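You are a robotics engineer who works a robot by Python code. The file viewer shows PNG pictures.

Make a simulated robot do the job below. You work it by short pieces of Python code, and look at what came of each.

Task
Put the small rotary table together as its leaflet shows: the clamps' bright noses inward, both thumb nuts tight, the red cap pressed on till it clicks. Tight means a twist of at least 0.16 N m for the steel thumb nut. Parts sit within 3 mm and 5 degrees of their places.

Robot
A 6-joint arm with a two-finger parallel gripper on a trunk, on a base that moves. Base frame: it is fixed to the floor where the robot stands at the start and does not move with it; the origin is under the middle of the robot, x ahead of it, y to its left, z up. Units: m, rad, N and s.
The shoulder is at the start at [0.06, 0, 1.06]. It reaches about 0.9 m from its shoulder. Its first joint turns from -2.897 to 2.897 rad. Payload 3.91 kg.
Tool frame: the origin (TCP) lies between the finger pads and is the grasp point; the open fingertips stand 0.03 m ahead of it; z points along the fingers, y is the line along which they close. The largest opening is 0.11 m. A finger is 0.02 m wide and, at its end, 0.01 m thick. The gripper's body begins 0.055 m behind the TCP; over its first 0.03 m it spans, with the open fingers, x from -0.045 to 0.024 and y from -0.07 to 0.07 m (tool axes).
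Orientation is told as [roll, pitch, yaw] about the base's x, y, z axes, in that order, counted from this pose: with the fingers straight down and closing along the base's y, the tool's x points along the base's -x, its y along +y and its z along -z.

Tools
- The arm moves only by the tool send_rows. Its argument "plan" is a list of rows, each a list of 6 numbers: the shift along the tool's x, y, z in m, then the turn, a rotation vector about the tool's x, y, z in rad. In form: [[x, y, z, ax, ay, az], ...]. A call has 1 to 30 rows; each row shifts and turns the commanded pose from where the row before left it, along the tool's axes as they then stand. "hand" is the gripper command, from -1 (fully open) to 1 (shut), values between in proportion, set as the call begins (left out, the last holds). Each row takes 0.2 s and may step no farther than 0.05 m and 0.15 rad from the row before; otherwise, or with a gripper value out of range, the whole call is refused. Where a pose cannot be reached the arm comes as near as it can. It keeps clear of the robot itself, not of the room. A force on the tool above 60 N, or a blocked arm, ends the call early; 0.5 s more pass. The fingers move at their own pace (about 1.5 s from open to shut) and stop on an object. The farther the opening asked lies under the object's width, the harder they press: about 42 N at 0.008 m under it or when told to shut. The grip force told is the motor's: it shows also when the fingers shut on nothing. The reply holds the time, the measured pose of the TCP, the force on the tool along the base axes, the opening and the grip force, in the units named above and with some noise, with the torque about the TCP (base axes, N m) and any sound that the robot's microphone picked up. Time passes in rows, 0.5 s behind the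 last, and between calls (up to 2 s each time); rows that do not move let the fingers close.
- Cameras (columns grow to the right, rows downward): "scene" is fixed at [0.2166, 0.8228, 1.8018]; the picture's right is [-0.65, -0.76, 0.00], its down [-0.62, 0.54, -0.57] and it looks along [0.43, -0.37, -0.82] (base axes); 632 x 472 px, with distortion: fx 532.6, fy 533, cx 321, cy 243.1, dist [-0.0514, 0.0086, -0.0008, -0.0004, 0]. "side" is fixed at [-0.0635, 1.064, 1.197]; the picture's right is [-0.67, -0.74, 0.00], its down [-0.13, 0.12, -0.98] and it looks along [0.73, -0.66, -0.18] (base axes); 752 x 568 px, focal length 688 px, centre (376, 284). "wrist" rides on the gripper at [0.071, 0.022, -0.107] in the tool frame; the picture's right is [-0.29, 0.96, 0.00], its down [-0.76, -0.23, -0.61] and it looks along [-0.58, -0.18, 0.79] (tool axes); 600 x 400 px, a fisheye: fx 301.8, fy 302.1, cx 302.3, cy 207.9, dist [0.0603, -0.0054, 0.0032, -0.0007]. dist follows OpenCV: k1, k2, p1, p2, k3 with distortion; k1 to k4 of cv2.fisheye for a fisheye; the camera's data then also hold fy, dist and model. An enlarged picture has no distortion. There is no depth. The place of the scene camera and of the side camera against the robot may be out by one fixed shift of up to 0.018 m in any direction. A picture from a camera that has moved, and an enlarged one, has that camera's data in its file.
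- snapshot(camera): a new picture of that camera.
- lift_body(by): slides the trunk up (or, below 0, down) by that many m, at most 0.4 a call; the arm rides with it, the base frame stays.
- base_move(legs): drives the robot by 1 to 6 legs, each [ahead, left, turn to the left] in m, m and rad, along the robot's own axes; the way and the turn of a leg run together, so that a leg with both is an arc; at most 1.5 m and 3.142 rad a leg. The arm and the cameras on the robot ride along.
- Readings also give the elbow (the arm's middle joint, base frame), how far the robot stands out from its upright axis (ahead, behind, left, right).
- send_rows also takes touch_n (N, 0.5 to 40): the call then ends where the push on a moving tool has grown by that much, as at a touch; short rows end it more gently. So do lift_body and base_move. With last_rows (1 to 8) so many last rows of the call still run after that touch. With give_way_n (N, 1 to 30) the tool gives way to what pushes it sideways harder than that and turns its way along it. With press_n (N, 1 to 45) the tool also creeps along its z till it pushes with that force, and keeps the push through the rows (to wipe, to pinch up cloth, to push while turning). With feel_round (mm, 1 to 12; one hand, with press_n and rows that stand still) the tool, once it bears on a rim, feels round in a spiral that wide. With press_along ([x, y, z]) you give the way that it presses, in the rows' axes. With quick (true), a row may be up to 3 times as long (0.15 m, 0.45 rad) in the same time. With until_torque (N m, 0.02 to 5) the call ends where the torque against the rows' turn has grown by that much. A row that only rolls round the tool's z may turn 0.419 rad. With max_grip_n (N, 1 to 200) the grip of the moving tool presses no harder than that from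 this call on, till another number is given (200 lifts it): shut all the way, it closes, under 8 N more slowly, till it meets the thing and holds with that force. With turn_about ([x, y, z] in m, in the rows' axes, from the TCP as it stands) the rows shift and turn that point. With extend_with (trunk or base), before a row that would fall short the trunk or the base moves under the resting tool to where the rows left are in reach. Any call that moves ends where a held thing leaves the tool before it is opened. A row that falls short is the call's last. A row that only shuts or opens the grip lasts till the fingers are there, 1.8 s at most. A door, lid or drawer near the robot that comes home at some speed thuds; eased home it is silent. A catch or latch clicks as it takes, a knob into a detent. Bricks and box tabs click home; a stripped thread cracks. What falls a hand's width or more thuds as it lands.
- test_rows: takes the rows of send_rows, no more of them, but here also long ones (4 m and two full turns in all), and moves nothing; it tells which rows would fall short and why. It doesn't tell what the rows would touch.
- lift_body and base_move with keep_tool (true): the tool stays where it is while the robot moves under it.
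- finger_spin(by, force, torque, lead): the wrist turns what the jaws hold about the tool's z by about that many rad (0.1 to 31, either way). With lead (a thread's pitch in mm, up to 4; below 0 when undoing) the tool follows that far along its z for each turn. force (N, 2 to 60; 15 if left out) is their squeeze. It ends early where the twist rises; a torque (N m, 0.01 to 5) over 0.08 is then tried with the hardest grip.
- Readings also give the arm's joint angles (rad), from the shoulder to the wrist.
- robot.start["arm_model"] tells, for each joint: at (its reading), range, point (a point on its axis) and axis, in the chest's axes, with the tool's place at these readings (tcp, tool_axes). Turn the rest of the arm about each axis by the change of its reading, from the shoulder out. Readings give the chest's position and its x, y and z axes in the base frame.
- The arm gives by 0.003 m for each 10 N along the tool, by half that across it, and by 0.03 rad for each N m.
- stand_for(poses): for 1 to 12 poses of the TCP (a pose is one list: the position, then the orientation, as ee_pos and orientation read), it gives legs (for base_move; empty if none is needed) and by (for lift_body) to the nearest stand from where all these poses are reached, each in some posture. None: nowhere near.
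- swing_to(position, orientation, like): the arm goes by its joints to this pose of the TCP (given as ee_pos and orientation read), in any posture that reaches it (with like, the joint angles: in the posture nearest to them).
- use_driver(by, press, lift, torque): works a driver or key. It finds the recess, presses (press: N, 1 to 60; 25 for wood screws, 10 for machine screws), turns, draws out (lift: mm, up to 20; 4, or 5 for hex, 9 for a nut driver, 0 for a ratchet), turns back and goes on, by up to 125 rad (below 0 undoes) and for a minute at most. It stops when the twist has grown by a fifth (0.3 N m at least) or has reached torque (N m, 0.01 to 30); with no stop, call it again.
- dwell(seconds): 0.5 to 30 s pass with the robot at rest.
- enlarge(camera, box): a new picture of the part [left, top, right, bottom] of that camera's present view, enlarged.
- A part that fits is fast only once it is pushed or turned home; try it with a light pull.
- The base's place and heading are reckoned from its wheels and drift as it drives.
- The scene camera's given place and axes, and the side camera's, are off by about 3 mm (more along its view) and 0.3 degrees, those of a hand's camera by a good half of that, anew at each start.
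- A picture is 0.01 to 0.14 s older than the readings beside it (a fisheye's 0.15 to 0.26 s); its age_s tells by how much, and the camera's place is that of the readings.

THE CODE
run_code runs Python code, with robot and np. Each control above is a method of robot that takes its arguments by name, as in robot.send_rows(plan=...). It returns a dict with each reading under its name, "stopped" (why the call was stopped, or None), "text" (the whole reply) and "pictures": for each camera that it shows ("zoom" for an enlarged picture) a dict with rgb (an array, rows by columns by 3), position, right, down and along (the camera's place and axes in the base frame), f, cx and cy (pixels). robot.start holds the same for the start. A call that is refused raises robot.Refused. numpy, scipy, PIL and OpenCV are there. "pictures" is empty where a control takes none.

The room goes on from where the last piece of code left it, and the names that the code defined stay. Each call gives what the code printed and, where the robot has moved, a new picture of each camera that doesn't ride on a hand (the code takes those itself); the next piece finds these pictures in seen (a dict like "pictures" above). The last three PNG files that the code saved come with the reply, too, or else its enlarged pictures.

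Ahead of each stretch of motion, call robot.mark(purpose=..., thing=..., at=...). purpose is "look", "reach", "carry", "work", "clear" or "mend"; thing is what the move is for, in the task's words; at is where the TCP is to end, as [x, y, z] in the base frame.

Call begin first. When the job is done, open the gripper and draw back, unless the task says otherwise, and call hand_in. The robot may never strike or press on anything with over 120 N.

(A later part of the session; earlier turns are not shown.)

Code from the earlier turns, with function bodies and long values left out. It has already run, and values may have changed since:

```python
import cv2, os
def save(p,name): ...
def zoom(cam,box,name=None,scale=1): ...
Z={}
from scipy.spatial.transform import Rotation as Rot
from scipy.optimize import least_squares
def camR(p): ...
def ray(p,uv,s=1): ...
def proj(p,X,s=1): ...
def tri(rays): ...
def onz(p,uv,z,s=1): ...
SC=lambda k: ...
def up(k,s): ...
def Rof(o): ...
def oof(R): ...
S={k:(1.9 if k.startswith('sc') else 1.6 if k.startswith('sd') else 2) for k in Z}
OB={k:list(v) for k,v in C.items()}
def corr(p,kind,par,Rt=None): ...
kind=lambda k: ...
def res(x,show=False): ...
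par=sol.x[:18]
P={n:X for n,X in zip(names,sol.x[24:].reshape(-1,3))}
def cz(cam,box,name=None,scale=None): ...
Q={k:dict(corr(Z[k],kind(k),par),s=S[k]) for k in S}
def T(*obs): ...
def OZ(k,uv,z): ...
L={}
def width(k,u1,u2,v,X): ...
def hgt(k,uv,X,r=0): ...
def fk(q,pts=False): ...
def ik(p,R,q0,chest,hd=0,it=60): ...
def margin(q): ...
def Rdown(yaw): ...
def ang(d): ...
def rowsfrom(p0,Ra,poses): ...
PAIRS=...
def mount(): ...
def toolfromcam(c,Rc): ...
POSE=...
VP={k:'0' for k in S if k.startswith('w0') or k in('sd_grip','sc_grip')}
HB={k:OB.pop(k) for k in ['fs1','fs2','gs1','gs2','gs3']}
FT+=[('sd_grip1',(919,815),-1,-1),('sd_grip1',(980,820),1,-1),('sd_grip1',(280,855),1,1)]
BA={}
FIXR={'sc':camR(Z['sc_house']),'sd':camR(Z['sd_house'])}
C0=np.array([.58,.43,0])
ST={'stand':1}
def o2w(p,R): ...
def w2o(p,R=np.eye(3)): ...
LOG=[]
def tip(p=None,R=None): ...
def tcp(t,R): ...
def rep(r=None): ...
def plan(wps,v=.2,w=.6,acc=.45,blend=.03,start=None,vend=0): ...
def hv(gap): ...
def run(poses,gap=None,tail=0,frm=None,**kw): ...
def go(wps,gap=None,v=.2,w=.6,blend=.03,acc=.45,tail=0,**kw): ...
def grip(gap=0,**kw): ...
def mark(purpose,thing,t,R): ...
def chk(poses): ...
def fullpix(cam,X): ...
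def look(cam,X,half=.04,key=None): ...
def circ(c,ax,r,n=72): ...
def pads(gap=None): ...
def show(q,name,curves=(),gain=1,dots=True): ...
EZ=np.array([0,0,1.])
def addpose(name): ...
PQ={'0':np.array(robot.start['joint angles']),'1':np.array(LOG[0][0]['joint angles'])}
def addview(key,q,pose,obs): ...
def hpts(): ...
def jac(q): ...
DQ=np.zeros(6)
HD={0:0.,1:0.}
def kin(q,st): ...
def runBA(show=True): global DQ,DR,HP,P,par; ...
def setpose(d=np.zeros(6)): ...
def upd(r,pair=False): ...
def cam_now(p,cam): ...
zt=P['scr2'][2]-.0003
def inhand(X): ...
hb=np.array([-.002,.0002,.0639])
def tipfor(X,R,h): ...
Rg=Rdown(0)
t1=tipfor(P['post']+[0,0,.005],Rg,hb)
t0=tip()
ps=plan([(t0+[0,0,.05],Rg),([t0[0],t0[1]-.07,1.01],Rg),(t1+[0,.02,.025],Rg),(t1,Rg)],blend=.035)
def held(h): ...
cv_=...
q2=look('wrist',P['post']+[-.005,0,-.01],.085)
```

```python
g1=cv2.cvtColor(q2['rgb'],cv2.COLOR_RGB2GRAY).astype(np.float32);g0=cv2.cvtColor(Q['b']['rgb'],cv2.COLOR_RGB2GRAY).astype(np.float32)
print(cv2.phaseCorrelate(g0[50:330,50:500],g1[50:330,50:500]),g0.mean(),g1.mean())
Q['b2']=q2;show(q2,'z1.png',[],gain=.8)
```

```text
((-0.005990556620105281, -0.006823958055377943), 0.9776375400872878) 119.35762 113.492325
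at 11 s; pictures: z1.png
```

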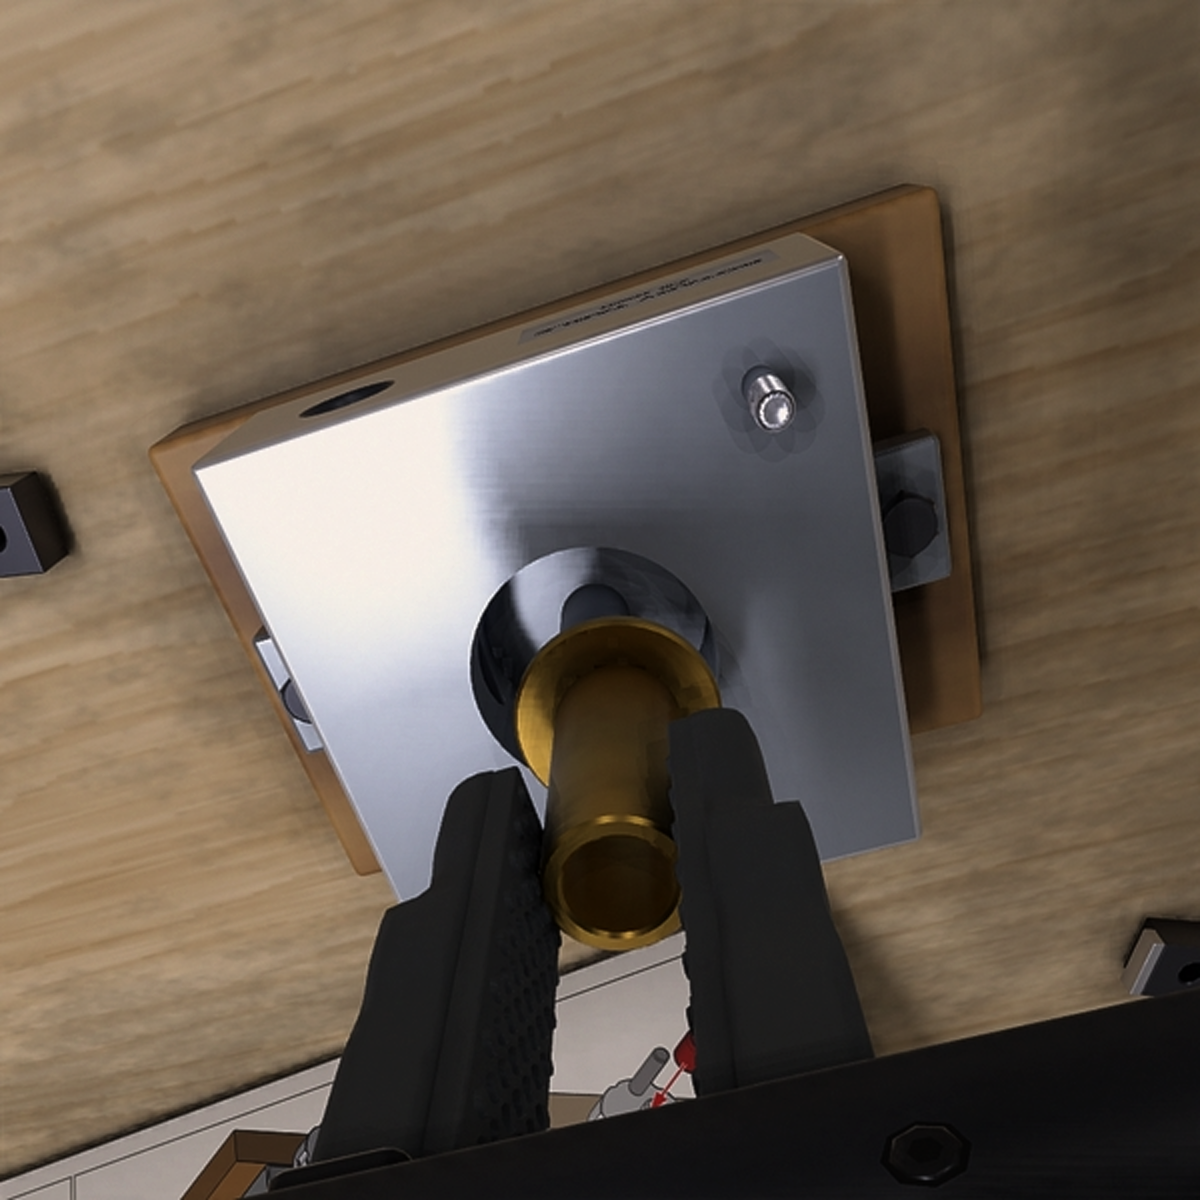

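```python
TM,RM=mount()
ALL=[(robot.start,PAIRS[0][2],PAIRS[0][3])]+LOG
def runmount():
    A=[ALL[0]]+LOG
    t=np.mean([Rof(r['orientation']).T@(c-np.array(r['ee_pos'])) for r,c,Rc in A],0)
    return t,Rot.from_matrix([Rof(r['orientation']).T@Rc for r,c,Rc in A]).mean().as_matrix()
def reading(r,c,Rc):
    t,Rm=runmount();R1=Rc@Rm.T;R2=Rof(r['orientation']);R=Rot.from_matrix([R1,R2]).mean().as_matrix()
    return (c-R1@t+np.array(r['ee_pos']))/2,R
def mount(): return TM,RM
PR={'0':ALL[0],'1':LOG[0],'2':LOG[1]}
def addpose(name): PR[name]=LOG[-1];PQ[name]=np.array(ST['r']['joint angles']);POSE[name]=(ST['stand'],None,None)
def refresh():
    for k in POSE:
        p,R=reading(*PR[k]);POSE[k]=(POSE[k][0],p+R@TM,R@RM)
def setpose(d=np.zeros(6)):
    dp,dr=kin(ST['r']['joint angles'],ST['stand']);dp=dp+d[:3];dR=Rot.from_rotvec(dr+d[3:]).as_matrix()
    p,R=o2w(*reading(*LOG[-1]));ST['p']=p+dp;ST['R']=dR@R
    p,R=o2w(np.array(ST['r']['ee_pos']),Rof(ST['r']['orientation']));ST['pe']=p+dp;ST['Re']=dR@R
import inspect
SG=dict(p=.0007,r=.0025)
def runBA(show=True):
    global par,P,HP,DR,DQ
    refresh()
    names=list(OB);hn=list(HB);pn=list(POSE);ns=max(v[0] for v in POSE.values())
    tm,Rm=mount();JJ={}
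    for k in pn:
        Rz=Rot.from_euler('z',HD[POSE[k][0]]).as_matrix();J=jac(PQ[k]);JJ[k]=np.r_[Rz@J[:3],Rz@J[3:]]
    def unpack(x):
        i=30;D=np.r_[np.zeros((1,3)),x[i:i+3*ns].reshape(-1,3)];i+=3*ns
        dp=x[i:i+6*len(pn)].reshape(-1,6);i+=6*len(pn)
        H=x[i:i+3*len(hn)].reshape(-1,3);i+=3*len(hn)
        return x[:18],x[18:21],x[21:24],x[24:30],D,dp,H,x[i:].reshape(-1,3)
    rv=lambda v:cv2.Rodrigues(np.array(v,float))[0]
    def res(x,show=False):
        pr,sh,(fw,fg,fz),dq,D,dp,H,X=unpack(x);r=[];TP={};CP={};Rw=rv(pr[15:18])
        for k,d in zip(pn,dp):
            st,c,Rc=POSE[k];Rz=rv([0,0,D[st,2]]);r+=list(d[:3]/SG['p'])+list(d[3:]/SG['r']);d=d+JJ[k]@dq
            Rt=Rc@Rm.T;pt=c-Rt@tm
            pt=Rz@(pt-C0)+C0+np.r_[D[st,:2],0]+d[:3];Rt=rv(d[3:])@Rz@Rt
            TP[k]=(pt,Rt);Rc2=Rt@Rm;CP[k]=(pt+Rt@tm+Rc2@pr[12:15],Rc2@Rw)
        for kk,cam,i in (('sc','sc_house',0),('sd','sd_house',6)):
            CP[kk]=(np.array(Z[cam]['position'])+pr[i:i+3],FIXR[kk]@rv(pr[i+3:i+6]))
        def add(n,k,X,uv,sg):
            w=k[0]=='w';c,Rc=CP[VP[k]] if w else CP[k[:2]];z=Z[k];q=(X-c)@Rc
            e=((q[0]/q[2]*z['f']+z['cx'])*S[k]-.5-uv[0],(q[1]/q[2]*z['f']+z['cy'])*S[k]-.5-uv[1]);sg=sg*(1.3 if w else 1);r.extend((e[0]/sg,e[1]/sg))
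            if show and np.abs(e).max()>2*sg: print(n,k,np.round(e,1))
        for n,Xi in zip(names,X):
            for k,uv in OB[n]: add(n,k,Xi,uv,2.5 if n[:2] in('b_','tr') else 1.5)
        for n,Xi in zip(hn,H):
            for k,uv in HB[n]: pt,Rt=TP[VP[k]];add(n,k,pt+Rt@Xi,uv,1.5)
        for k,uv,sx,sy in FT: pt,Rt=TP[VP[k]];add('ft',k,pt+Rt@np.array([sx*fw,sy*fg,fz]),uv,2.5)
        r+=list((pr[0:3]-sh)/.003)+list((pr[6:9]-sh)/.003)+list(sh/.01)+list(pr[3:6]/.005)+list(pr[9:12]/.005)+list(pr[12:15]/.0017)+list(pr[15:18]/.004)
        r+=[(fw-.01)/.001,(fg-.055)/.0007,(fz-.03)/.0005]+list(D[1:].ravel()/.02)+list(dq/.003)
        g=lambda n:X[names.index(n)];h=lambda n:H[hn.index(n)]
        for grp in [('scr1','scr2','scr3'),('nut1','nut2'),('clampA','clampB'),('h_left','h_near','h_right'),('tray_n','tray_l','tray_r','tray_f')]:
            for n in grp[1:]: r.append((g(n)[2]-g(grp[0])[2])/.0003)
        r+=[(h('fs1')[0]+h('fs2')[0])/.0003,(h('gs1')[1]+h('gs4')[1])/.0003,(h('gs2')[1]+h('gs3')[1])/.0003]
        for n in ('gs2','gs3','gs4'): r+=[(h(n)[0]-h('gs1')[0])/.0001,(h(n)[2]-h('gs1')[2])/.0001]
        return np.array(r)
    D0=np.zeros((ns,3));Dp=BA['D'];D0[:len(Dp)]=Dp
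    x0=np.r_[par,0,0,0,.01,.055,.03,DQ,D0.ravel(),np.ravel([BA['dp'].get(k,np.zeros(6)) for k in pn]),np.ravel([HP[n] for n in hn]),np.ravel([P[n] for n in names])]
    sol=least_squares(res,x0,x_scale=.001,loss='soft_l1',max_nfev=25)
    if show: res(sol.x,True)
    par,sh,ff,DQ,D,dp,H,X=unpack(sol.x)
    P.update(dict(zip(names,X)));HP=dict(zip(hn,H));DR=D;BA.update(H=HP,D=D[1:],dp=dict(zip(pn,dp)))
    if show: print('cost',round(sol.cost,1),'wrist',par[12:],'dq',DQ,'drift',D[1:],'\ndp mm/mrad',(dp*1e3).round(1))
addpose('3')
addview('w3_a',Q['b2'],'3',dict(h_near=(842,258),h_right=(195,468),h_left=(918,836),stud_n=(774,410),bore=(347,399),b_near_t=(936,191),b_right_t=(150,451),gs2=(926,1152)))
addview('sd_3',Q['d'],'3',dict(gs1=(482,192),gs2=(593,180),gs3=(846,151),gs4=(945,140)))
addview('sc_3',Q['c'],'3',dict(gs1=(481,232),gs2=(636,118)))
runBA();setpose(BA['dp']['3']);rep()
for n in ('sleeve','post','stud_n','stud_f','bore','gear','h_near','scr2'): print(n,P[n])
print('bottom',held(hb)-P['post'])
def recam(k):
    q=Q[k];n=cam_now(q['rawp'],q['cam']);q.update({a:n[a] for a in ('position','right','down','along')});return q
cv_=[circ(held(hb-[0,0,.002]),ST['R'][:,2],.0168),circ(P['post']-[0,0,.001],EZ,.0068)]+pads()
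show(recam('a'),'z1.png',cv_,gain=1.3);show(recam('c'),'z2.png',cv_,gain=1.3)
```

```text
h_left w3_a [6.9 1.4]
stud_n w3_a [4.1 1.4]
ft w0_fr [-2.  -8.1]
cost 44.1 wrist [0.0006 0.0002 0.0008 0.0014 0.0006 0.0031] dq [ 0.0005 -0.0002  0.0024  0.0013  0.0008 -0.0018] drift [[-0.0023 -0.0006 -0.0029]] 
dp mm/mrad [[ 0.  -0.  -0.2  0.2 -0.9 -0.1]
 [ 0.1 -0.1  0.3  0.3 -1.4  2.2]
 [ 0.2 -0.5 -0.5  0.6  1.8  0.1]
 [-0.4  0.6  0.4  2.2 -0.4 -0.6]]
tip [0.5755 0.4392 0.9807] (ee [0.5751 0.4392 0.9802] ) rpy [ 0.53 -0.03 -0.01] F [0.4, 0.3, -1.3] M [0.02, -0.01, -0.03] gap 0.0192 grip 42.0 stop None
  >> joints allow a turn about the tool's z of: [3.316, -2.618]
sleeve [0.5831 0.709  0.9114]
post [0.5782 0.4363 0.9456]
stud_n [0.5412 0.4743 0.946 ]
stud_f [0.6159 0.397  0.9457]
bore [0.5259 0.4081 0.9078]
gear [0.8034 0.5667 0.9004]
h_near [0.5287 0.4895 0.9246]
scr2 [0.4784 0.7501 0.8602]
bottom [-0.0007  0.0033  0.0012]
at 11 s; pictures: z1.png, z2.png
```

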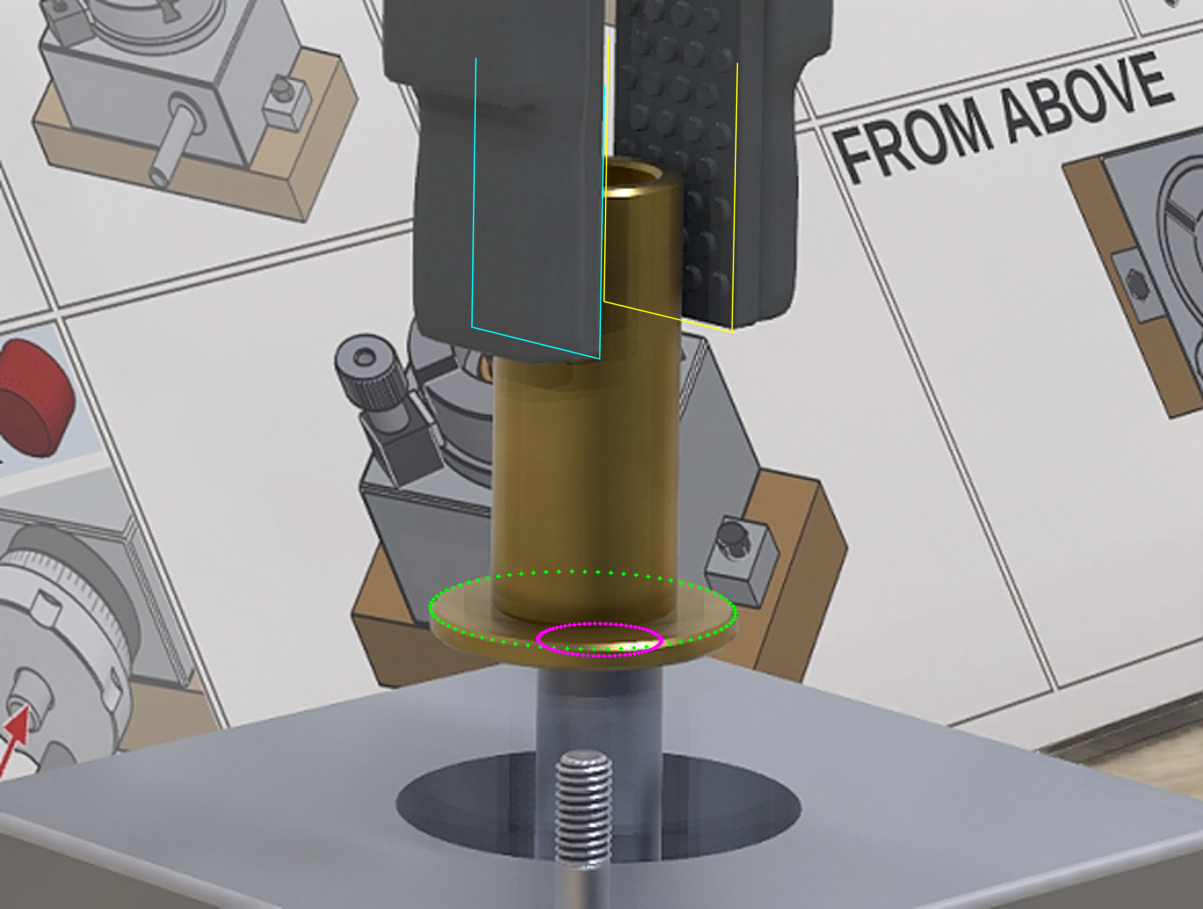

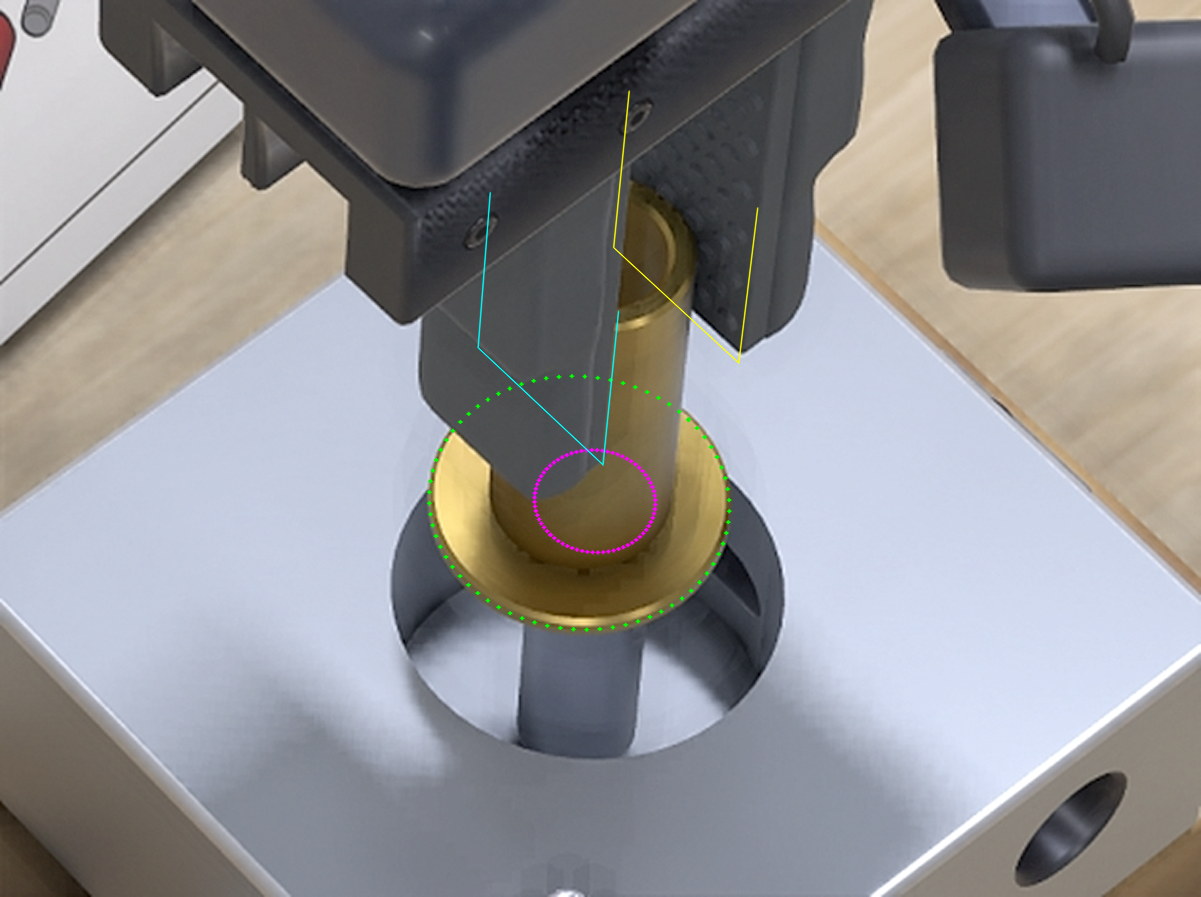

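```python
ST['loc']=BA['dp']['3']+np.array([.0002,-.0003,0,0,0,0]);setpose(ST['loc'])
zt=P['scr2'][2]-.0003
def lin(a,Ra,b,Rb,n):
    rv=Rot.from_matrix(Ra.T@Rb).as_rotvec();out=[]
    for u in np.arange(1,n+1)/n:
        R=Ra@Rot.from_rotvec(rv*u).as_matrix();out.append((tcp(np.array(a)+u*(np.array(b)-a),R),R))
    return out
Rg=Rdown(0);t1=tipfor(P['post']+[0,0,.0015],Rg,hb);t2=tipfor([*P['post'][:2],.894],Rg,hb)
ps=lin(tip(),ST['R'],t1,Rg,2)+lin(t1,Rg,t1-[0,0,.006],Rg,3)+lin(t1-[0,0,.006],Rg,t2,Rg,10)
run(ps,touch_n=7);print(t2,held(hb)-P['post'])
```

```text
tip [0.5757 0.4368 0.9306] (ee [0.5756 0.4363 0.9313] ) rpy [ 0.05  0.12 -0.07] F [-2.4, 1.2, 0.5] M [0.05, 0.02, -0.01] gap 0.0192 grip 41.7 stop None
  >> joints allow a turn about the tool's z of: [3.316, -2.618]
[0.5762 0.4361 0.9279] [-0.0006  0.0007 -0.0489]
at 14 s; pictures: scene, side
```

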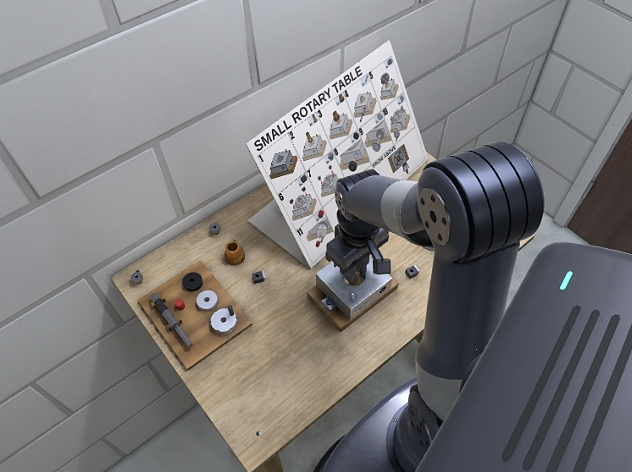

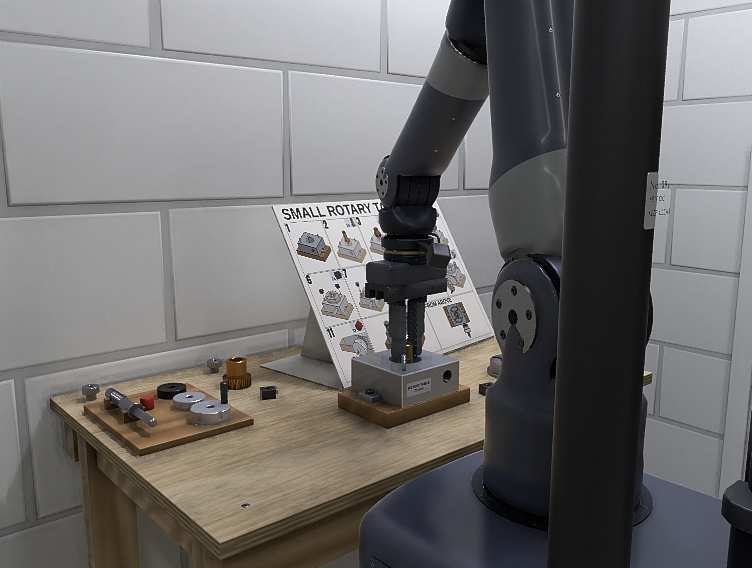

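```python
for z in (.893,.895,.897,.899):
    uv=proj(Q['c'],circ([*P['post'][:2],z],EZ,.0223,720),1.9);print(z,[np.linalg.norm(uv-a,axis=1).min().round(1) for a in [(412,637),(440,605),(735,640),(757,668)]])
def push(d,n,**kw):
    d=np.array(d,float);t=tip();return run(lin(t,ST['R'],t+d,ST['R'],n),**kw)
push([0,0,-.004],4,touch_n=4);print(held(hb))
```

```text
0.893 [np.float64(5.5), np.float64(9.0), np.float64(8.5), np.float64(11.4)]
0.895 [np.float64(0.6), np.float64(2.4), np.float64(2.3), np.float64(6.6)]
0.897 [np.float64(4.1), np.float64(4.0), np.float64(3.8), np.float64(2.2)]
0.899 [np.float64(8.3), np.float64(10.2), np.float64(9.6), np.float64(2.1)]
tip [0.5754 0.4364 0.9307] (ee [0.5755 0.4363 0.9313] ) rpy [ 0.13 -0.06 -0.05] F [0.5, 1.0, 0.7] M [0.04, -0.04, 0.0] gap 0.0192 grip 42.1 stop stopped in row 2: the force on the tool changed by as much as was asked; the commanded pose now lies on the row's line, as far along as the tool got
  >> joints allow a turn about the tool's z of: [3.316, -2.618]
  >> stopped in row 2: the force on the tool changed by as much as was asked; the commanded pose now lies on the row's line, as far along as the tool got
[0.5774 0.4366 0.8968]
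at 15 s; pictures: scene, side
```

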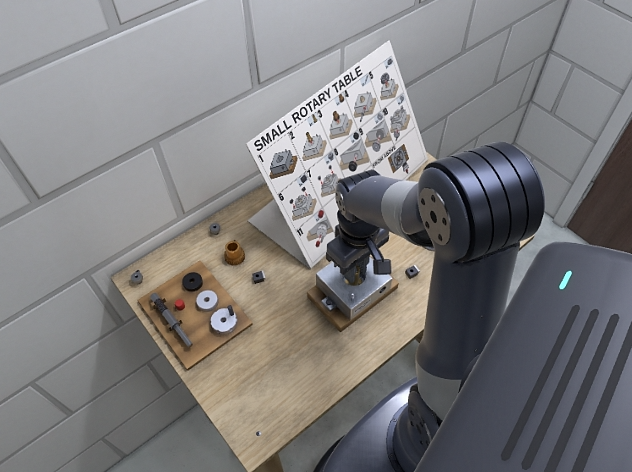

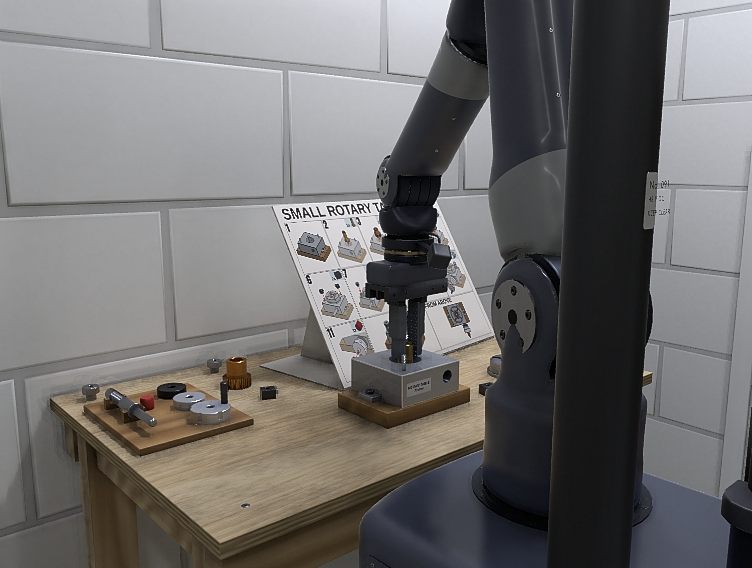

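```python
def requ():
    for k,q in Q.items():
        cam='scene' if k.startswith('sc_') else 'side' if k.startswith('sd_') else None
        if cam:
            n=cam_now(q,cam);q.update({a:n[a] for a in ('position','right','down','along')})
requ()
for n,a,b in [('tl',(285,412),(148,89)),('tr',(794,40),(830,47)),('br',(931,467),(1087,634)),('bl',(513,854),(451,861))]: L[n]=T(('sc_leaf',a),('sd_leaf',b))[0]
WALL=T(('sc_wall',(315,427)),('sd_wall',(404,434)))[0];print(L,WALL,zt)
P['table']=T(('sc_tab',(604,262)),('sd_tab',(652,306)))[0]
HY=np.radians(-1.06);RH=Rot.from_euler('z',HY).as_matrix()
PARTS={'gear':(P['gear'],.021),'nut1':(P['nut1'],.0115),'nut2':(P['nut2'],.0115),'clampA':(P['clampA'],.016),'clampB':(P['clampB'],.016),'black':(P['black'],.02),'dial':(P['dial'],.021),'wheel':(P['wheel'],.025),'handle':(P['handle'],.0045),'cap':(P['cap'],.009),'table':(P['table'],.0415),'post':(P['post']+[0,0,.002],.0101),'stud_n':(P['stud_n'],.003),'stud_f':(P['stud_f'],.003)}
def boxpts(x0,x1,y0,y1,z0,z1,d=.008):
    g=[np.linspace(a,b,max(2,int(np.ceil(abs(b-a)/d))+1)) for a,b in((x0,x1),(y0,y1),(z0,z1))];G=np.stack(np.meshgrid(*g,indexing='ij'),-1)
    m=np.zeros(G.shape[:3],bool);m[[0,-1]]=1;m[:,[0,-1]]=1;m[:,:,[0,-1]]=1;return G[m]
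def handpts(gap):
    g=gap/2;o=[]
    for s in(1,-1): o+=[boxpts(-.01,.01,s*g,s*(g+.0105),.005,.03,.004),boxpts(-.012,.012,s*g,s*(g+.016),-.055,.005)]
    o+=[boxpts(-.025,.025,-.056,.056,-.1,-.055),boxpts(-.045,-.024,-.04,.04,-.1,-.055),boxpts(.062,.1,.004,.044,-.135,-.097)]
    o+=[circ([0,0,z],EZ,.042,16) for z in(-.1,-.125,-.15,-.175)]
    return np.vstack(o)
def sbox(X,c,R,h):
    d=np.abs((X-c)@R)-h;return np.linalg.norm(np.maximum(d,0),axis=1)+np.minimum(d.max(1),0)
def clear(poses,gap,skip=(),Qs=None,extra=None):
    Qs=chk(poses) if Qs is None else Qs;H=handpts(gap);best={}
    if extra is not None: H=np.vstack([H,extra])
    ex=L['tr']-L['tl'];W_=np.linalg.norm(ex);ex/=W_;ey=L['bl']-L['tl'];ey-=ex*(ey@ex);H_=np.linalg.norm(ey);ey/=H_;RL=np.c_[ex,ey,np.cross(ex,ey)]
    r=ST['r'];ch=np.array(r['chest position']);Rz=Rot.from_euler('z',r['robot x, y, heading'][2]).as_matrix()
    for i,((p,R),q) in enumerate(zip(poses,Qs)):
        _,_,ax,pp=fk(q[:7],True);ax=ax@Rz.T;el=o2w(ch+Rz@pp[2],np.eye(3))[0];wc=p-.205*R[:,2];f=wc-el
        X=np.vstack([p+H@R.T]+[circ(wc+s*ax[4],ax[4],.04,16) for s in(-.047,0,.047)]+[circ(el+u*f,f,.044,12) for u in np.linspace(0,.92,10)])
        D={'leaflet':sbox(X,L['tl']+ex*W_/2+ey*H_/2,RL,[W_/2,H_/2,.004]),'wall':WALL[0]+.0185*(X[:,1]-WALL[1])-X[:,0],'bench':sbox(X,np.array([.675,.416,zt-.04]),RH,[.247,.381,.04]),
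           'housing':sbox(X,np.r_[P['post'][:2],.893],RH,[.0505,.0525,.0317]),'tray':sbox(X,np.r_[(P['tray_n']+P['tray_f'])[:2]/2,zt],RH,[.0935,.0735,P['tray_n'][2]-zt])}
        for n,(c,rr) in PARTS.items():
            d=np.c_[np.linalg.norm(X[:,:2]-c[:2],axis=1)-rr,X[:,2]-c[2]];D[n]=np.linalg.norm(np.maximum(d,0),axis=1)+np.minimum(d.max(1),0)
        for n,d in D.items():
            if n not in skip and d.min()<best.get(n,(9,))[0]: best[n]=(d.min(),i)
    print({n:(round(v*1e3,1),i) for n,(v,i) in sorted(best.items(),key=lambda a:a[1][0]) if v<.04})
def run(poses,gap=None,tail=0,frm=None,**kw):
    p0,Ra=frm or (ST['p'],ST['R']);rows=rowsfrom(p0,Ra,poses)+[[0.]*6]*tail
    if gap is not None: kw['hand']=hv(gap)
    for i in range(0,len(rows),30):
        r=robot.send_rows(plan=rows[i:i+30],**kw)
        if r['stopped']: break
    upd(r);pm,Rm_=ST['p'],ST['R'];pp,Rp=poses[-1] if poses else (p0,Ra);ST['pm'],ST['Rm']=pm,Rm_
    dist=np.linalg.norm(pp-p0);rot=Rot.from_matrix(Ra.T@Rp).magnitude();F=np.linalg.norm(r['wrist_force'])
    if not r['stopped'] or rot<.02:
        gR=.6 if rot>.5 else .35;ST['R']=Rp@Rot.from_rotvec(gR*Rot.from_matrix(Rp.T@Rm_).as_rotvec()).as_matrix()
    if not r['stopped'] and F<4: ST['p']=pp+(1 if dist>.05 else .65)*(pm-pp)
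    print('miss mm',((pm-pp)*1e3).round(1),'deg',np.degrees(Rot.from_matrix(Rm_@Rp.T).as_rotvec()).round(2));rep();return r
def grip(gap=0,**kw): return run([],gap,1,**kw)
Rg=Rdown(-30);tg=P['gear']+[0,0,-.017];t0=tip()
ps=plan([(t0+[0,0,.045],Rdown(0)),([.69,.575,.975],Rdown(-20)),(tg+[0,.005,.06],Rg),(tg+[0,0,.015],Rg)],blend=.03)
clear(ps,.05)
```

```text
{'tl': array([0.823 , 0.483 , 1.1233]), 'tr': array([0.8751, 0.0692, 1.1235]), 'br': array([0.7263, 0.0513, 0.8657]), 'bl': array([0.6758, 0.4639, 0.8644])} [0.9378 0.6124 1.1139] 0.8598935155248708
rows 12 ik err 0.0 margin 0.72 max dq 0.17 q end [-0.05  0.87  0.    1.19 -0.    1.08  0.57]
{'gear': (np.float64(4.1), 11), 'housing': (np.float64(14.3), 0), 'post': (np.float64(14.9), 0), 'stud_n': (np.float64(21.3), 0), 'stud_f': (np.float64(27.8), 0), 'leaflet': (np.float64(30.3), 9), 'bench': (np.float64(38.5), 11)}
at 15 s; pictures: none, as the robot has not moved
```

```python
mark('clear','brass sleeve',t0+[0,0,.045],Rdown(0))
grip(.05)
ST['loc']=np.zeros(6)
mark('reach','worm wheel',tg,Rg);t0=tip()
ps=plan([(t0+[0,0,.045],Rdown(0)),([.69,.575,.975],Rdown(-20)),(tg+[0,.005,.06],Rg),(tg+[0,0,.010],Rg)],blend=.03)
run(ps,tail=1);print(tg)
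cv_=[circ(P['gear'],EZ,.0147),circ([*P['gear'][:2],zt+.0161],EZ,.021)]+pads()+[P['nut2'],P['clampA'],P['black']]
show(look('side',P['gear']+[0,0,0],.04,'a'),'z1.png',cv_,gain=1.3)
show(look('wrist',P['gear']+[0,0,-.01],.05,'b'),'z2.png',cv_,gain=1.3)
```

```text
miss mm [-0.3 -0.8  0.5] deg [ 0.05 -0.03  0.04]
tip [0.5752 0.4359 0.9311] (ee [0.5747 0.4362 0.931 ] ) rpy [ 0.15 -0.07 -0.04] F [0.2, -0.4, -0.4] M [0.02, 0.01, -0.01] gap 0.0503 grip 0.1 stop None
  >> mean force: [0.34, 0.37, 0.35]
  >> joints allow a turn about the tool's z of: [3.316, -2.618]
miss mm [ 2.5  0.4 -2.9] deg [-0.39  0.25  0.06]
tip [0.8059 0.567  0.8905] (ee [0.8062 0.5665 0.8899] ) rpy [ -0.28   0.01 -29.96] F [0.4, -0.3, 0.4] M [0.03, 0.01, 0.02] gap 0.0503 grip 0.0 stop None
  >> joints allow a turn about the tool's z of: [2.443, -3.491]
[0.8034 0.5667 0.8834]
at 19 s; pictures: scene, side, z1.png, z2.png
```

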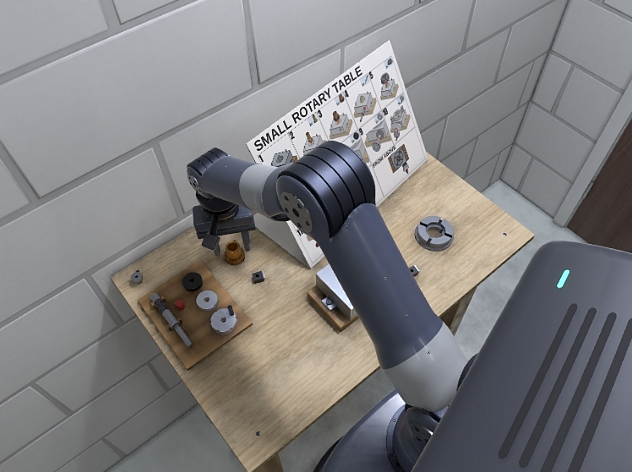

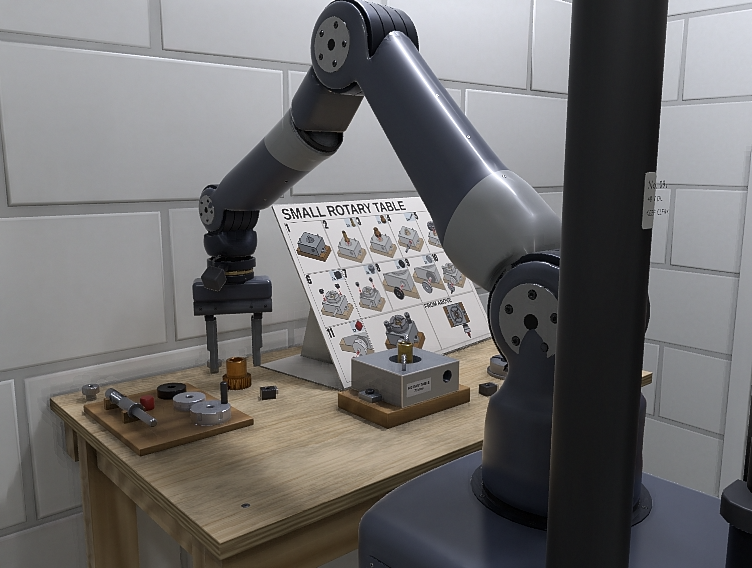

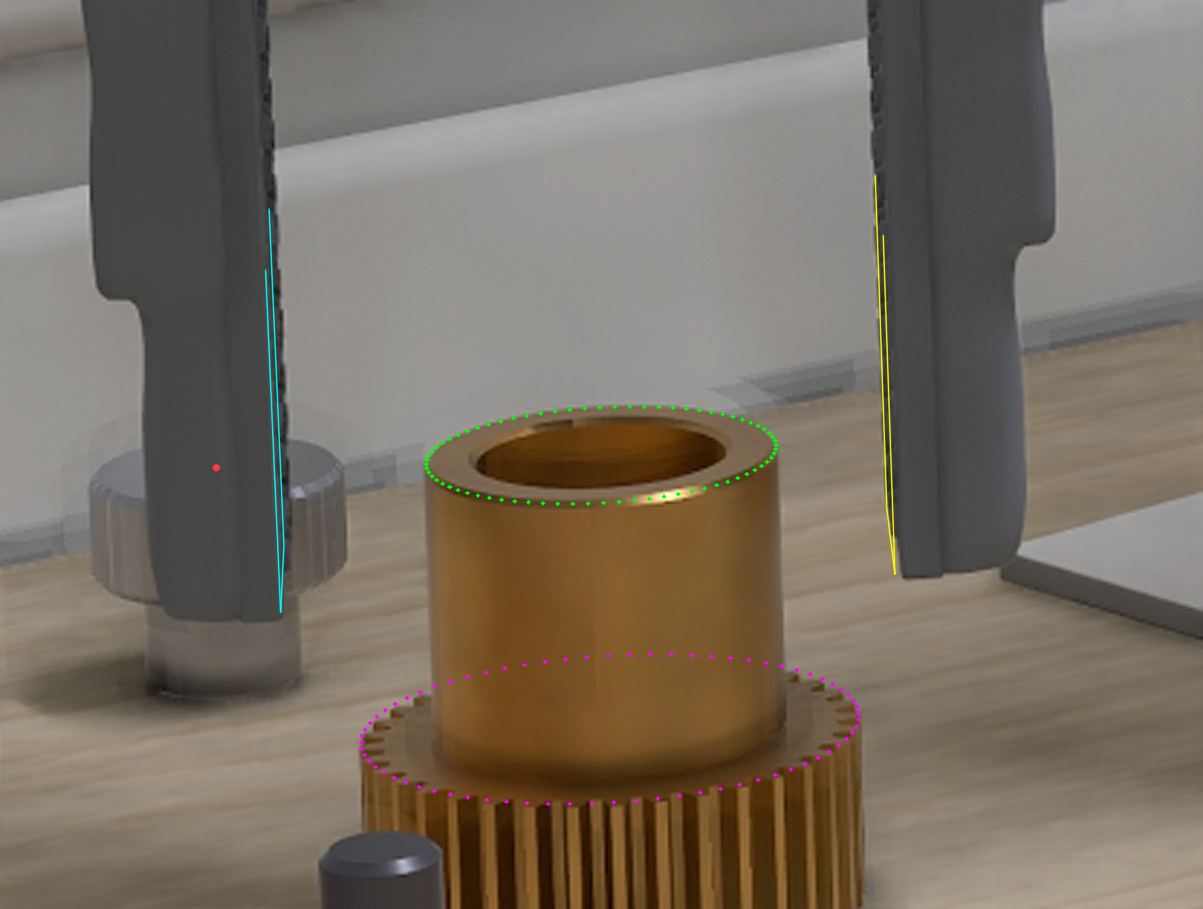

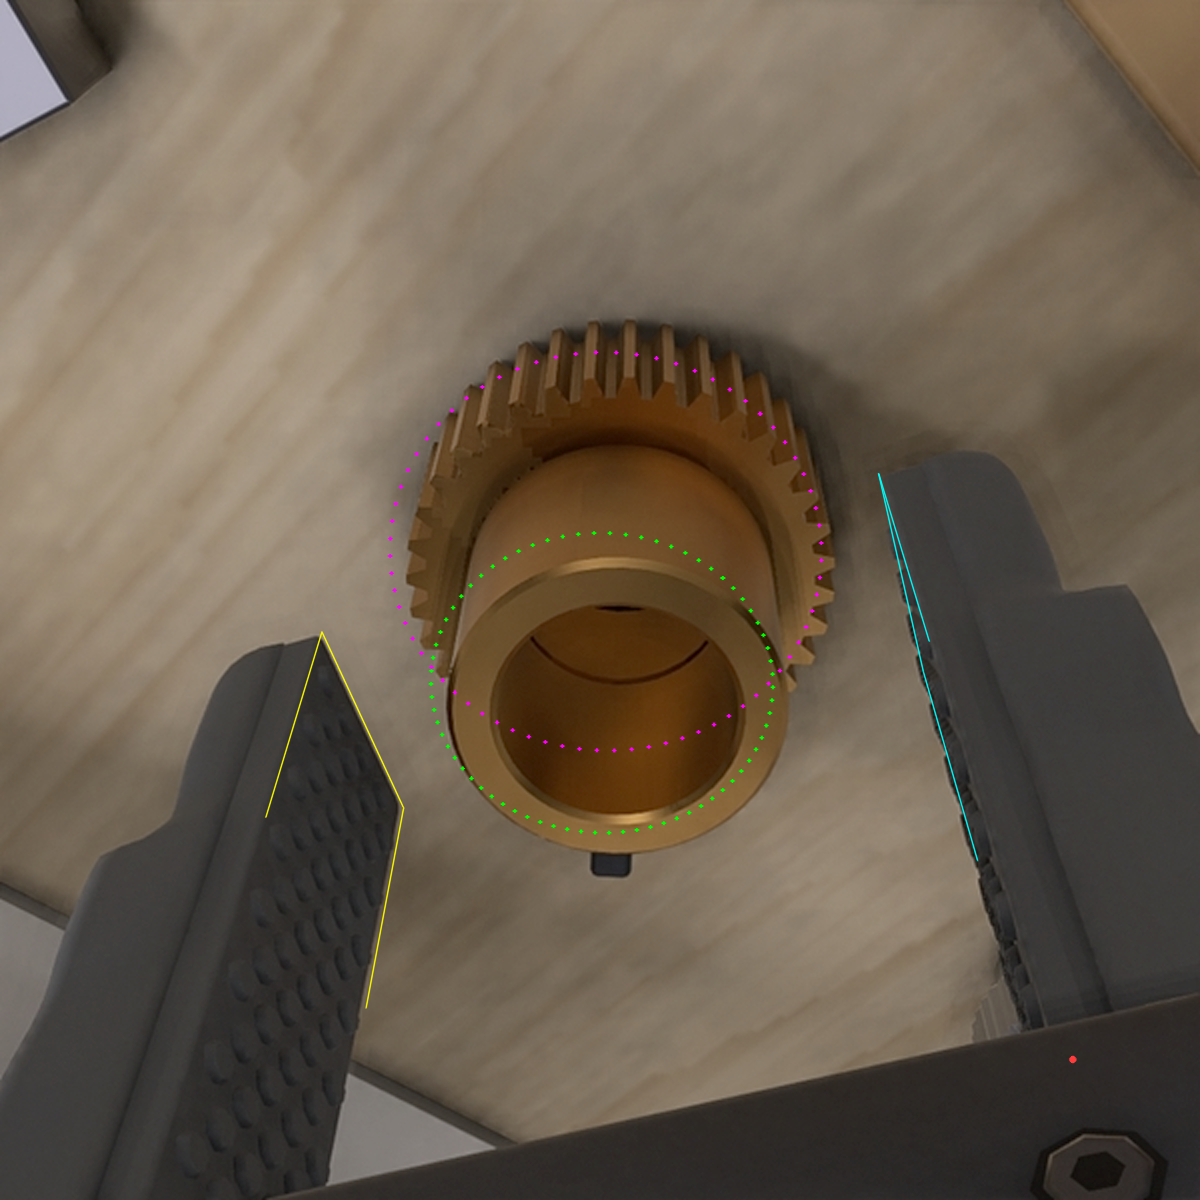

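```python
def padpt(sx,sy,gap=None):
    g=(ST['r']['finger_gap'] if gap is None else gap)/2+.0005;return np.array([.0099*sx,sy*g,.03])
def solve(obs,sp=.0015,sr=.003,commit=True):
    """obs: (view key, 'W' or 'H', point, uv[, sigma])"""
    p0,Ra=ST['p'].copy(),ST['R'].copy()
    def f(d):
        p=p0+d[:3];R=Rot.from_rotvec(d[3:]).as_matrix()@Ra;r=[]
        for o in obs:
            k,t,X,uv=o[:4];sg=o[4] if len(o)>4 else 2.;q=Q[k]
            if q['cam']=='wrist':
                q=dict(q);q['position']=p+R@TM;q['right'],q['down'],q['along']=(R@RM).T;q=corr(q,'w',par)
            r+=list((proj(q,p+R@X if t=='H' else X,q['s'])[0]-uv)/sg)
        return np.r_[r,d[:3]/sp,d[3:]/sr]
    s=least_squares(f,np.zeros(6),x_scale=.001,loss='soft_l1');d=s.x
    print('d mm/mrad',(d*1e3).round(1),'res',f(d)[:-6].round(1),'sd',(np.sqrt(np.diag(np.linalg.inv(s.jac.T@s.jac)))*1e3).round(1))
    if commit:
        ST['p']=p0+d[:3];ST['R']=Rot.from_rotvec(d[3:]).as_matrix()@Ra
        pm,Rm_=(ST['p'].copy(),ST['R'].copy());setpose();loc=np.r_[pm-ST['p'],Rot.from_matrix(Rm_@ST['R'].T).as_rotvec()]
        ST['loc']=loc*np.array([.75,.75,.75,.4,.4,.4]);ST['p'],ST['R']=pm,Rm_
        for k in {o[0] for o in obs}: recam(k)
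        print('tip',tip(),'rpy',np.degrees(oof(ST['R'])).round(2),'loc',(loc*1e3).round(1))
solve([('b','W',P['gear'],(618.5,709)),('b','W',np.r_[P['gear'][:2],zt+.0161],(621,571),4),('a','H',padpt(1,1),(285,620),3),('a','H',padpt(1,-1),(901,578),3)])
o,d=ray(Q['b'],(611,876),2)
for z in (0,-.002,-.004,-.006):
    k=OZ('b',(611,876),P['gear'][2]+z)-P['gear'];k2=OZ('sc_gear',(589,198),P['gear'][2]+z)-P['gear'];print(z,np.hypot(*k[:2]).round(4),round(ang(k),1),np.hypot(*k2[:2]).round(4),round(ang(k2),1))
```

```text
d mm/mrad [-2.1  0.4  0.  -0.9  0.1 -0.2] res [-1.1 -0.2 -0.6  2.8  1.1 -0.7  0.9  0.4] sd [0.3 0.2 0.3 3.  3.  3. ]
tip [0.8038 0.5674 0.8905] rpy [ -0.32  -0.01 -29.97] loc [-2.1  0.4  0.   1.9 -1.6 -0.7]
0 0.018 -48.8 0.0174 -48.9
-0.002 0.0194 -48.7 0.0188 -47.1
-0.004 0.0209 -48.7 0.0202 -45.5
-0.006 0.0224 -48.7 0.0216 -44.1
at 19 s; pictures: none, as the robot has not moved
```

```python
go([(tg,Rg)],v=.06)
grip(0)
cv_=[circ(P['gear'],EZ,.0147),circ([*P['gear'][:2],zt+.0161],EZ,.021)]+pads()
show(look('wrist',P['gear']+[0,0,-.01],.04,'b'),'z2.png',cv_,gain=1.3)
print(inhand(P['gear']))
```

```text
miss mm [-0.2  0.5  0.7] deg [-0.39  0.17  0.06]
tip [0.8033 0.5669 0.8838] (ee [0.8025 0.5662 0.8841] ) rpy [ -0.15  -0.02 -29.98] F [0.3, 0.1, -0.6] M [0.03, -0.02, 0.02] gap 0.0503 grip 0.1 stop None
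  >> joints allow a turn about the tool's z of: [2.443, -3.491]
miss mm [-0.3 -1.2  0.5] deg [-0.01 -0.17  0.04]
tip [0.8031 0.5662 0.8842] (ee [0.8024 0.5662 0.8844] ) rpy [ -0.12  -0.07 -29.97] F [0.5, -0.2, 2.1] M [-0.01, 0.01, 0.01] gap 0.0297 grip 42.2 stop None
  >> mean force: [-0.29, 0.06, 0.83]
  >> joints allow a turn about the tool's z of: [2.443, -3.491]
[-0.      0.0006  0.0138]
at 20 s; pictures: scene, side, z2.png
```

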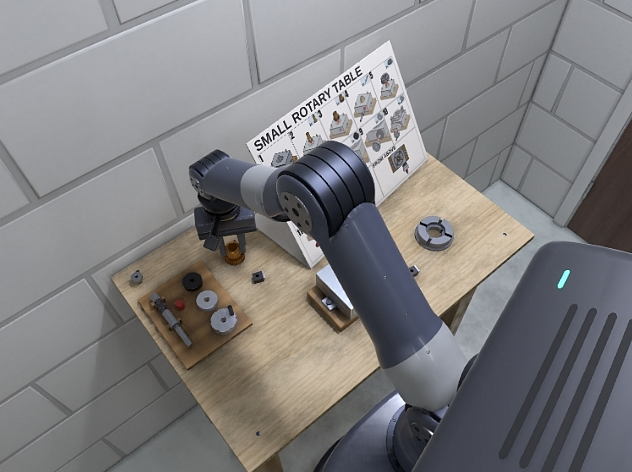

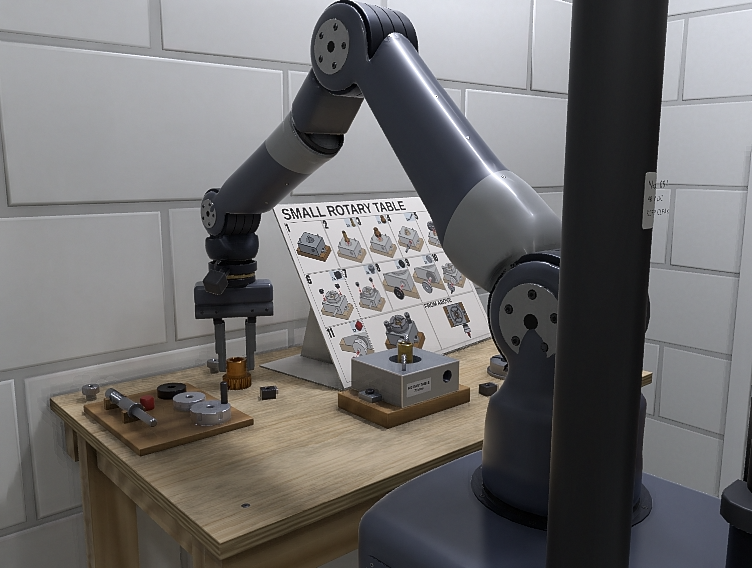

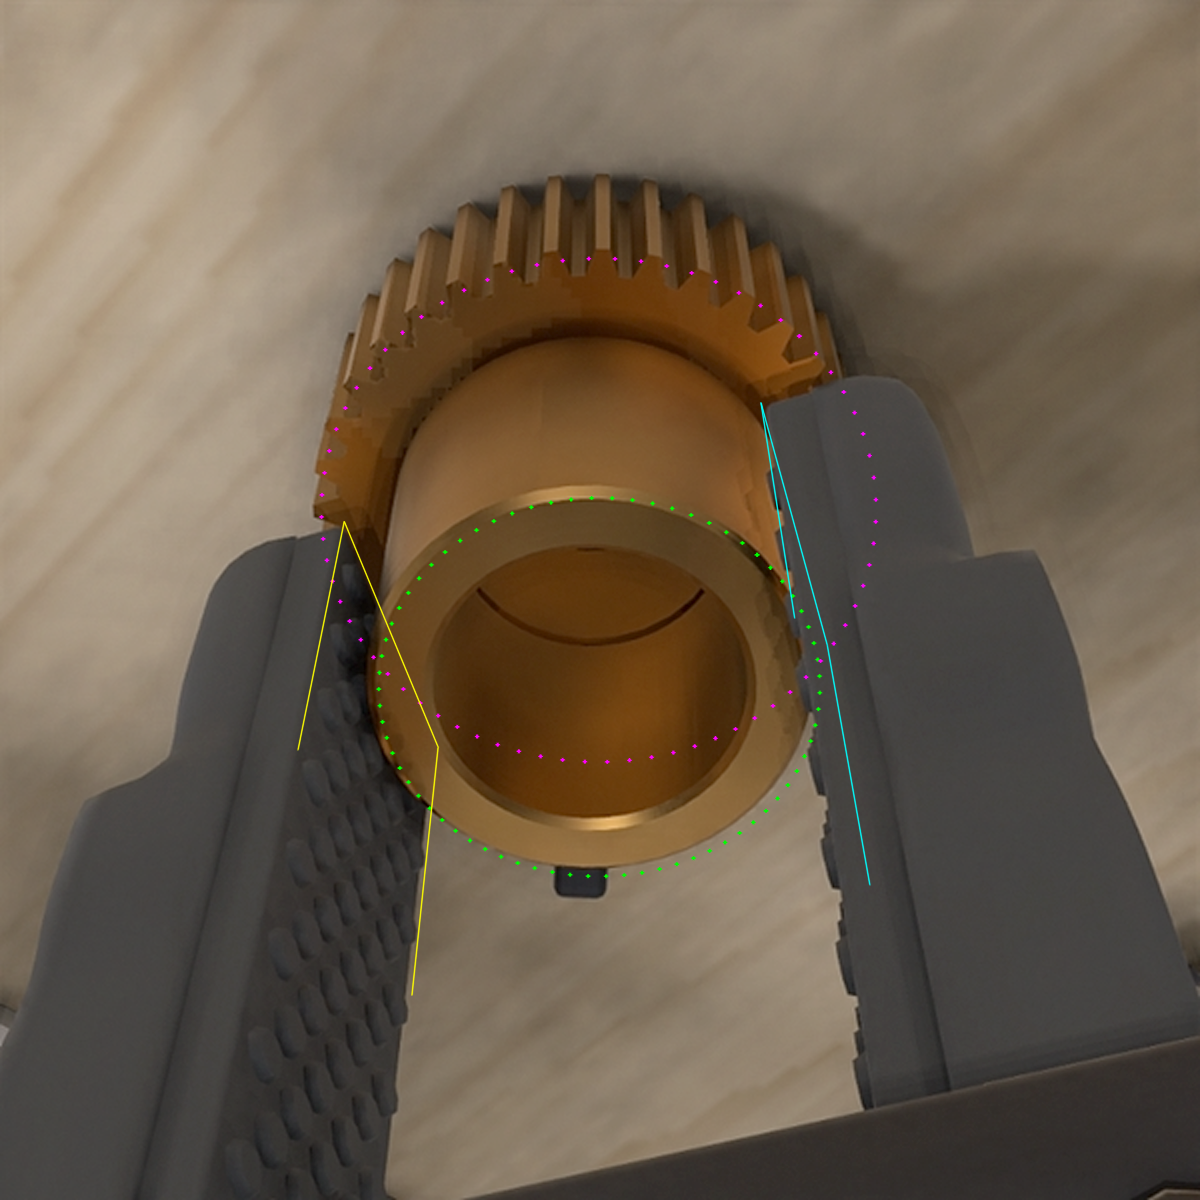

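```python
hb=np.array([.0004,.0003,.0545]);PARTS.pop('gear')
ZS=0.896+.0513;PS=np.r_[P['post'][:2],ZS]
Rg=Rdown(-162.3);t1=tipfor(PS+[0,0,.006],Rg,hb);t0=tip()
ps=plan([(t0+[-.005,.003,.055],Rdown(-30)),([.70,.565,.995],Rdown(-75)),(t1+[.005,.01,.02],Rdown(-155)),(t1,Rg)],blend=.03,w=.7)
gp=np.vstack([circ(hb,EZ,.021,12)]);clear(ps,.03,extra=gp)
```

```text
rows 20 ik err 0.0 margin 0.49 max dq 0.14 q end [ 0.32  0.26  0.    1.88 -0.    1.    2.51]
{'bench': (np.float64(8.6), 0), 'post': (np.float64(12.3), 19), 'housing': (np.float64(28.6), 19), 'leaflet': (np.float64(29.5), 1), 'stud_n': (np.float64(30.0), 19), 'stud_f': (np.float64(31.5), 19), 'clampA': (np.float64(36.4), 0)}
at 20 s; pictures: none, as the robot has not moved
```

```python
mark('carry','worm wheel',tipfor([*P['post'][:2],.899],Rg,hb),Rg)
ST['loc']=np.zeros(6)
run(ps,tail=1);print(held(hb)-PS)
HM=['stud_n','stud_f','h_near','h_right','h_left']
def gearcv(): return [circ(held(hb),ST['R'][:,2],.021),circ(PS,EZ,.0101),circ(held(hb-[0,0,.0161]),ST['R'][:,2],.021)]+pads()+[P[n] for n in HM]
show(look('side',PS+[0,0,.015],.04,'a'),'z1.png',gearcv(),gain=1.3)
show(look('scene',PS+[0,0,.005],.045,'c'),'z2.png',gearcv(),gain=1.3)
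show(look('wrist',PS+[0,0,-.02],.085,'b'),'z3.png',gearcv(),gain=1.)
```

```text
miss mm [-0.5 -1.3  0.9] deg [0.21 0.19 0.14]
tip [0.5771 0.4353 0.9787] (ee [0.5766 0.4359 0.9791] ) rpy [  -0.15   -0.07 -162.21] F [0.5, 0.6, -2.2] M [-0.01, 0.01, 0.01] gap 0.0296 grip 41.8 stop None
  >> joints allow a turn about the tool's z of: [0.524, -5.411]
[-0.0006 -0.0012  0.0069]
at 25 s; pictures: scene, side, z1.png, z2.png, z3.png
```

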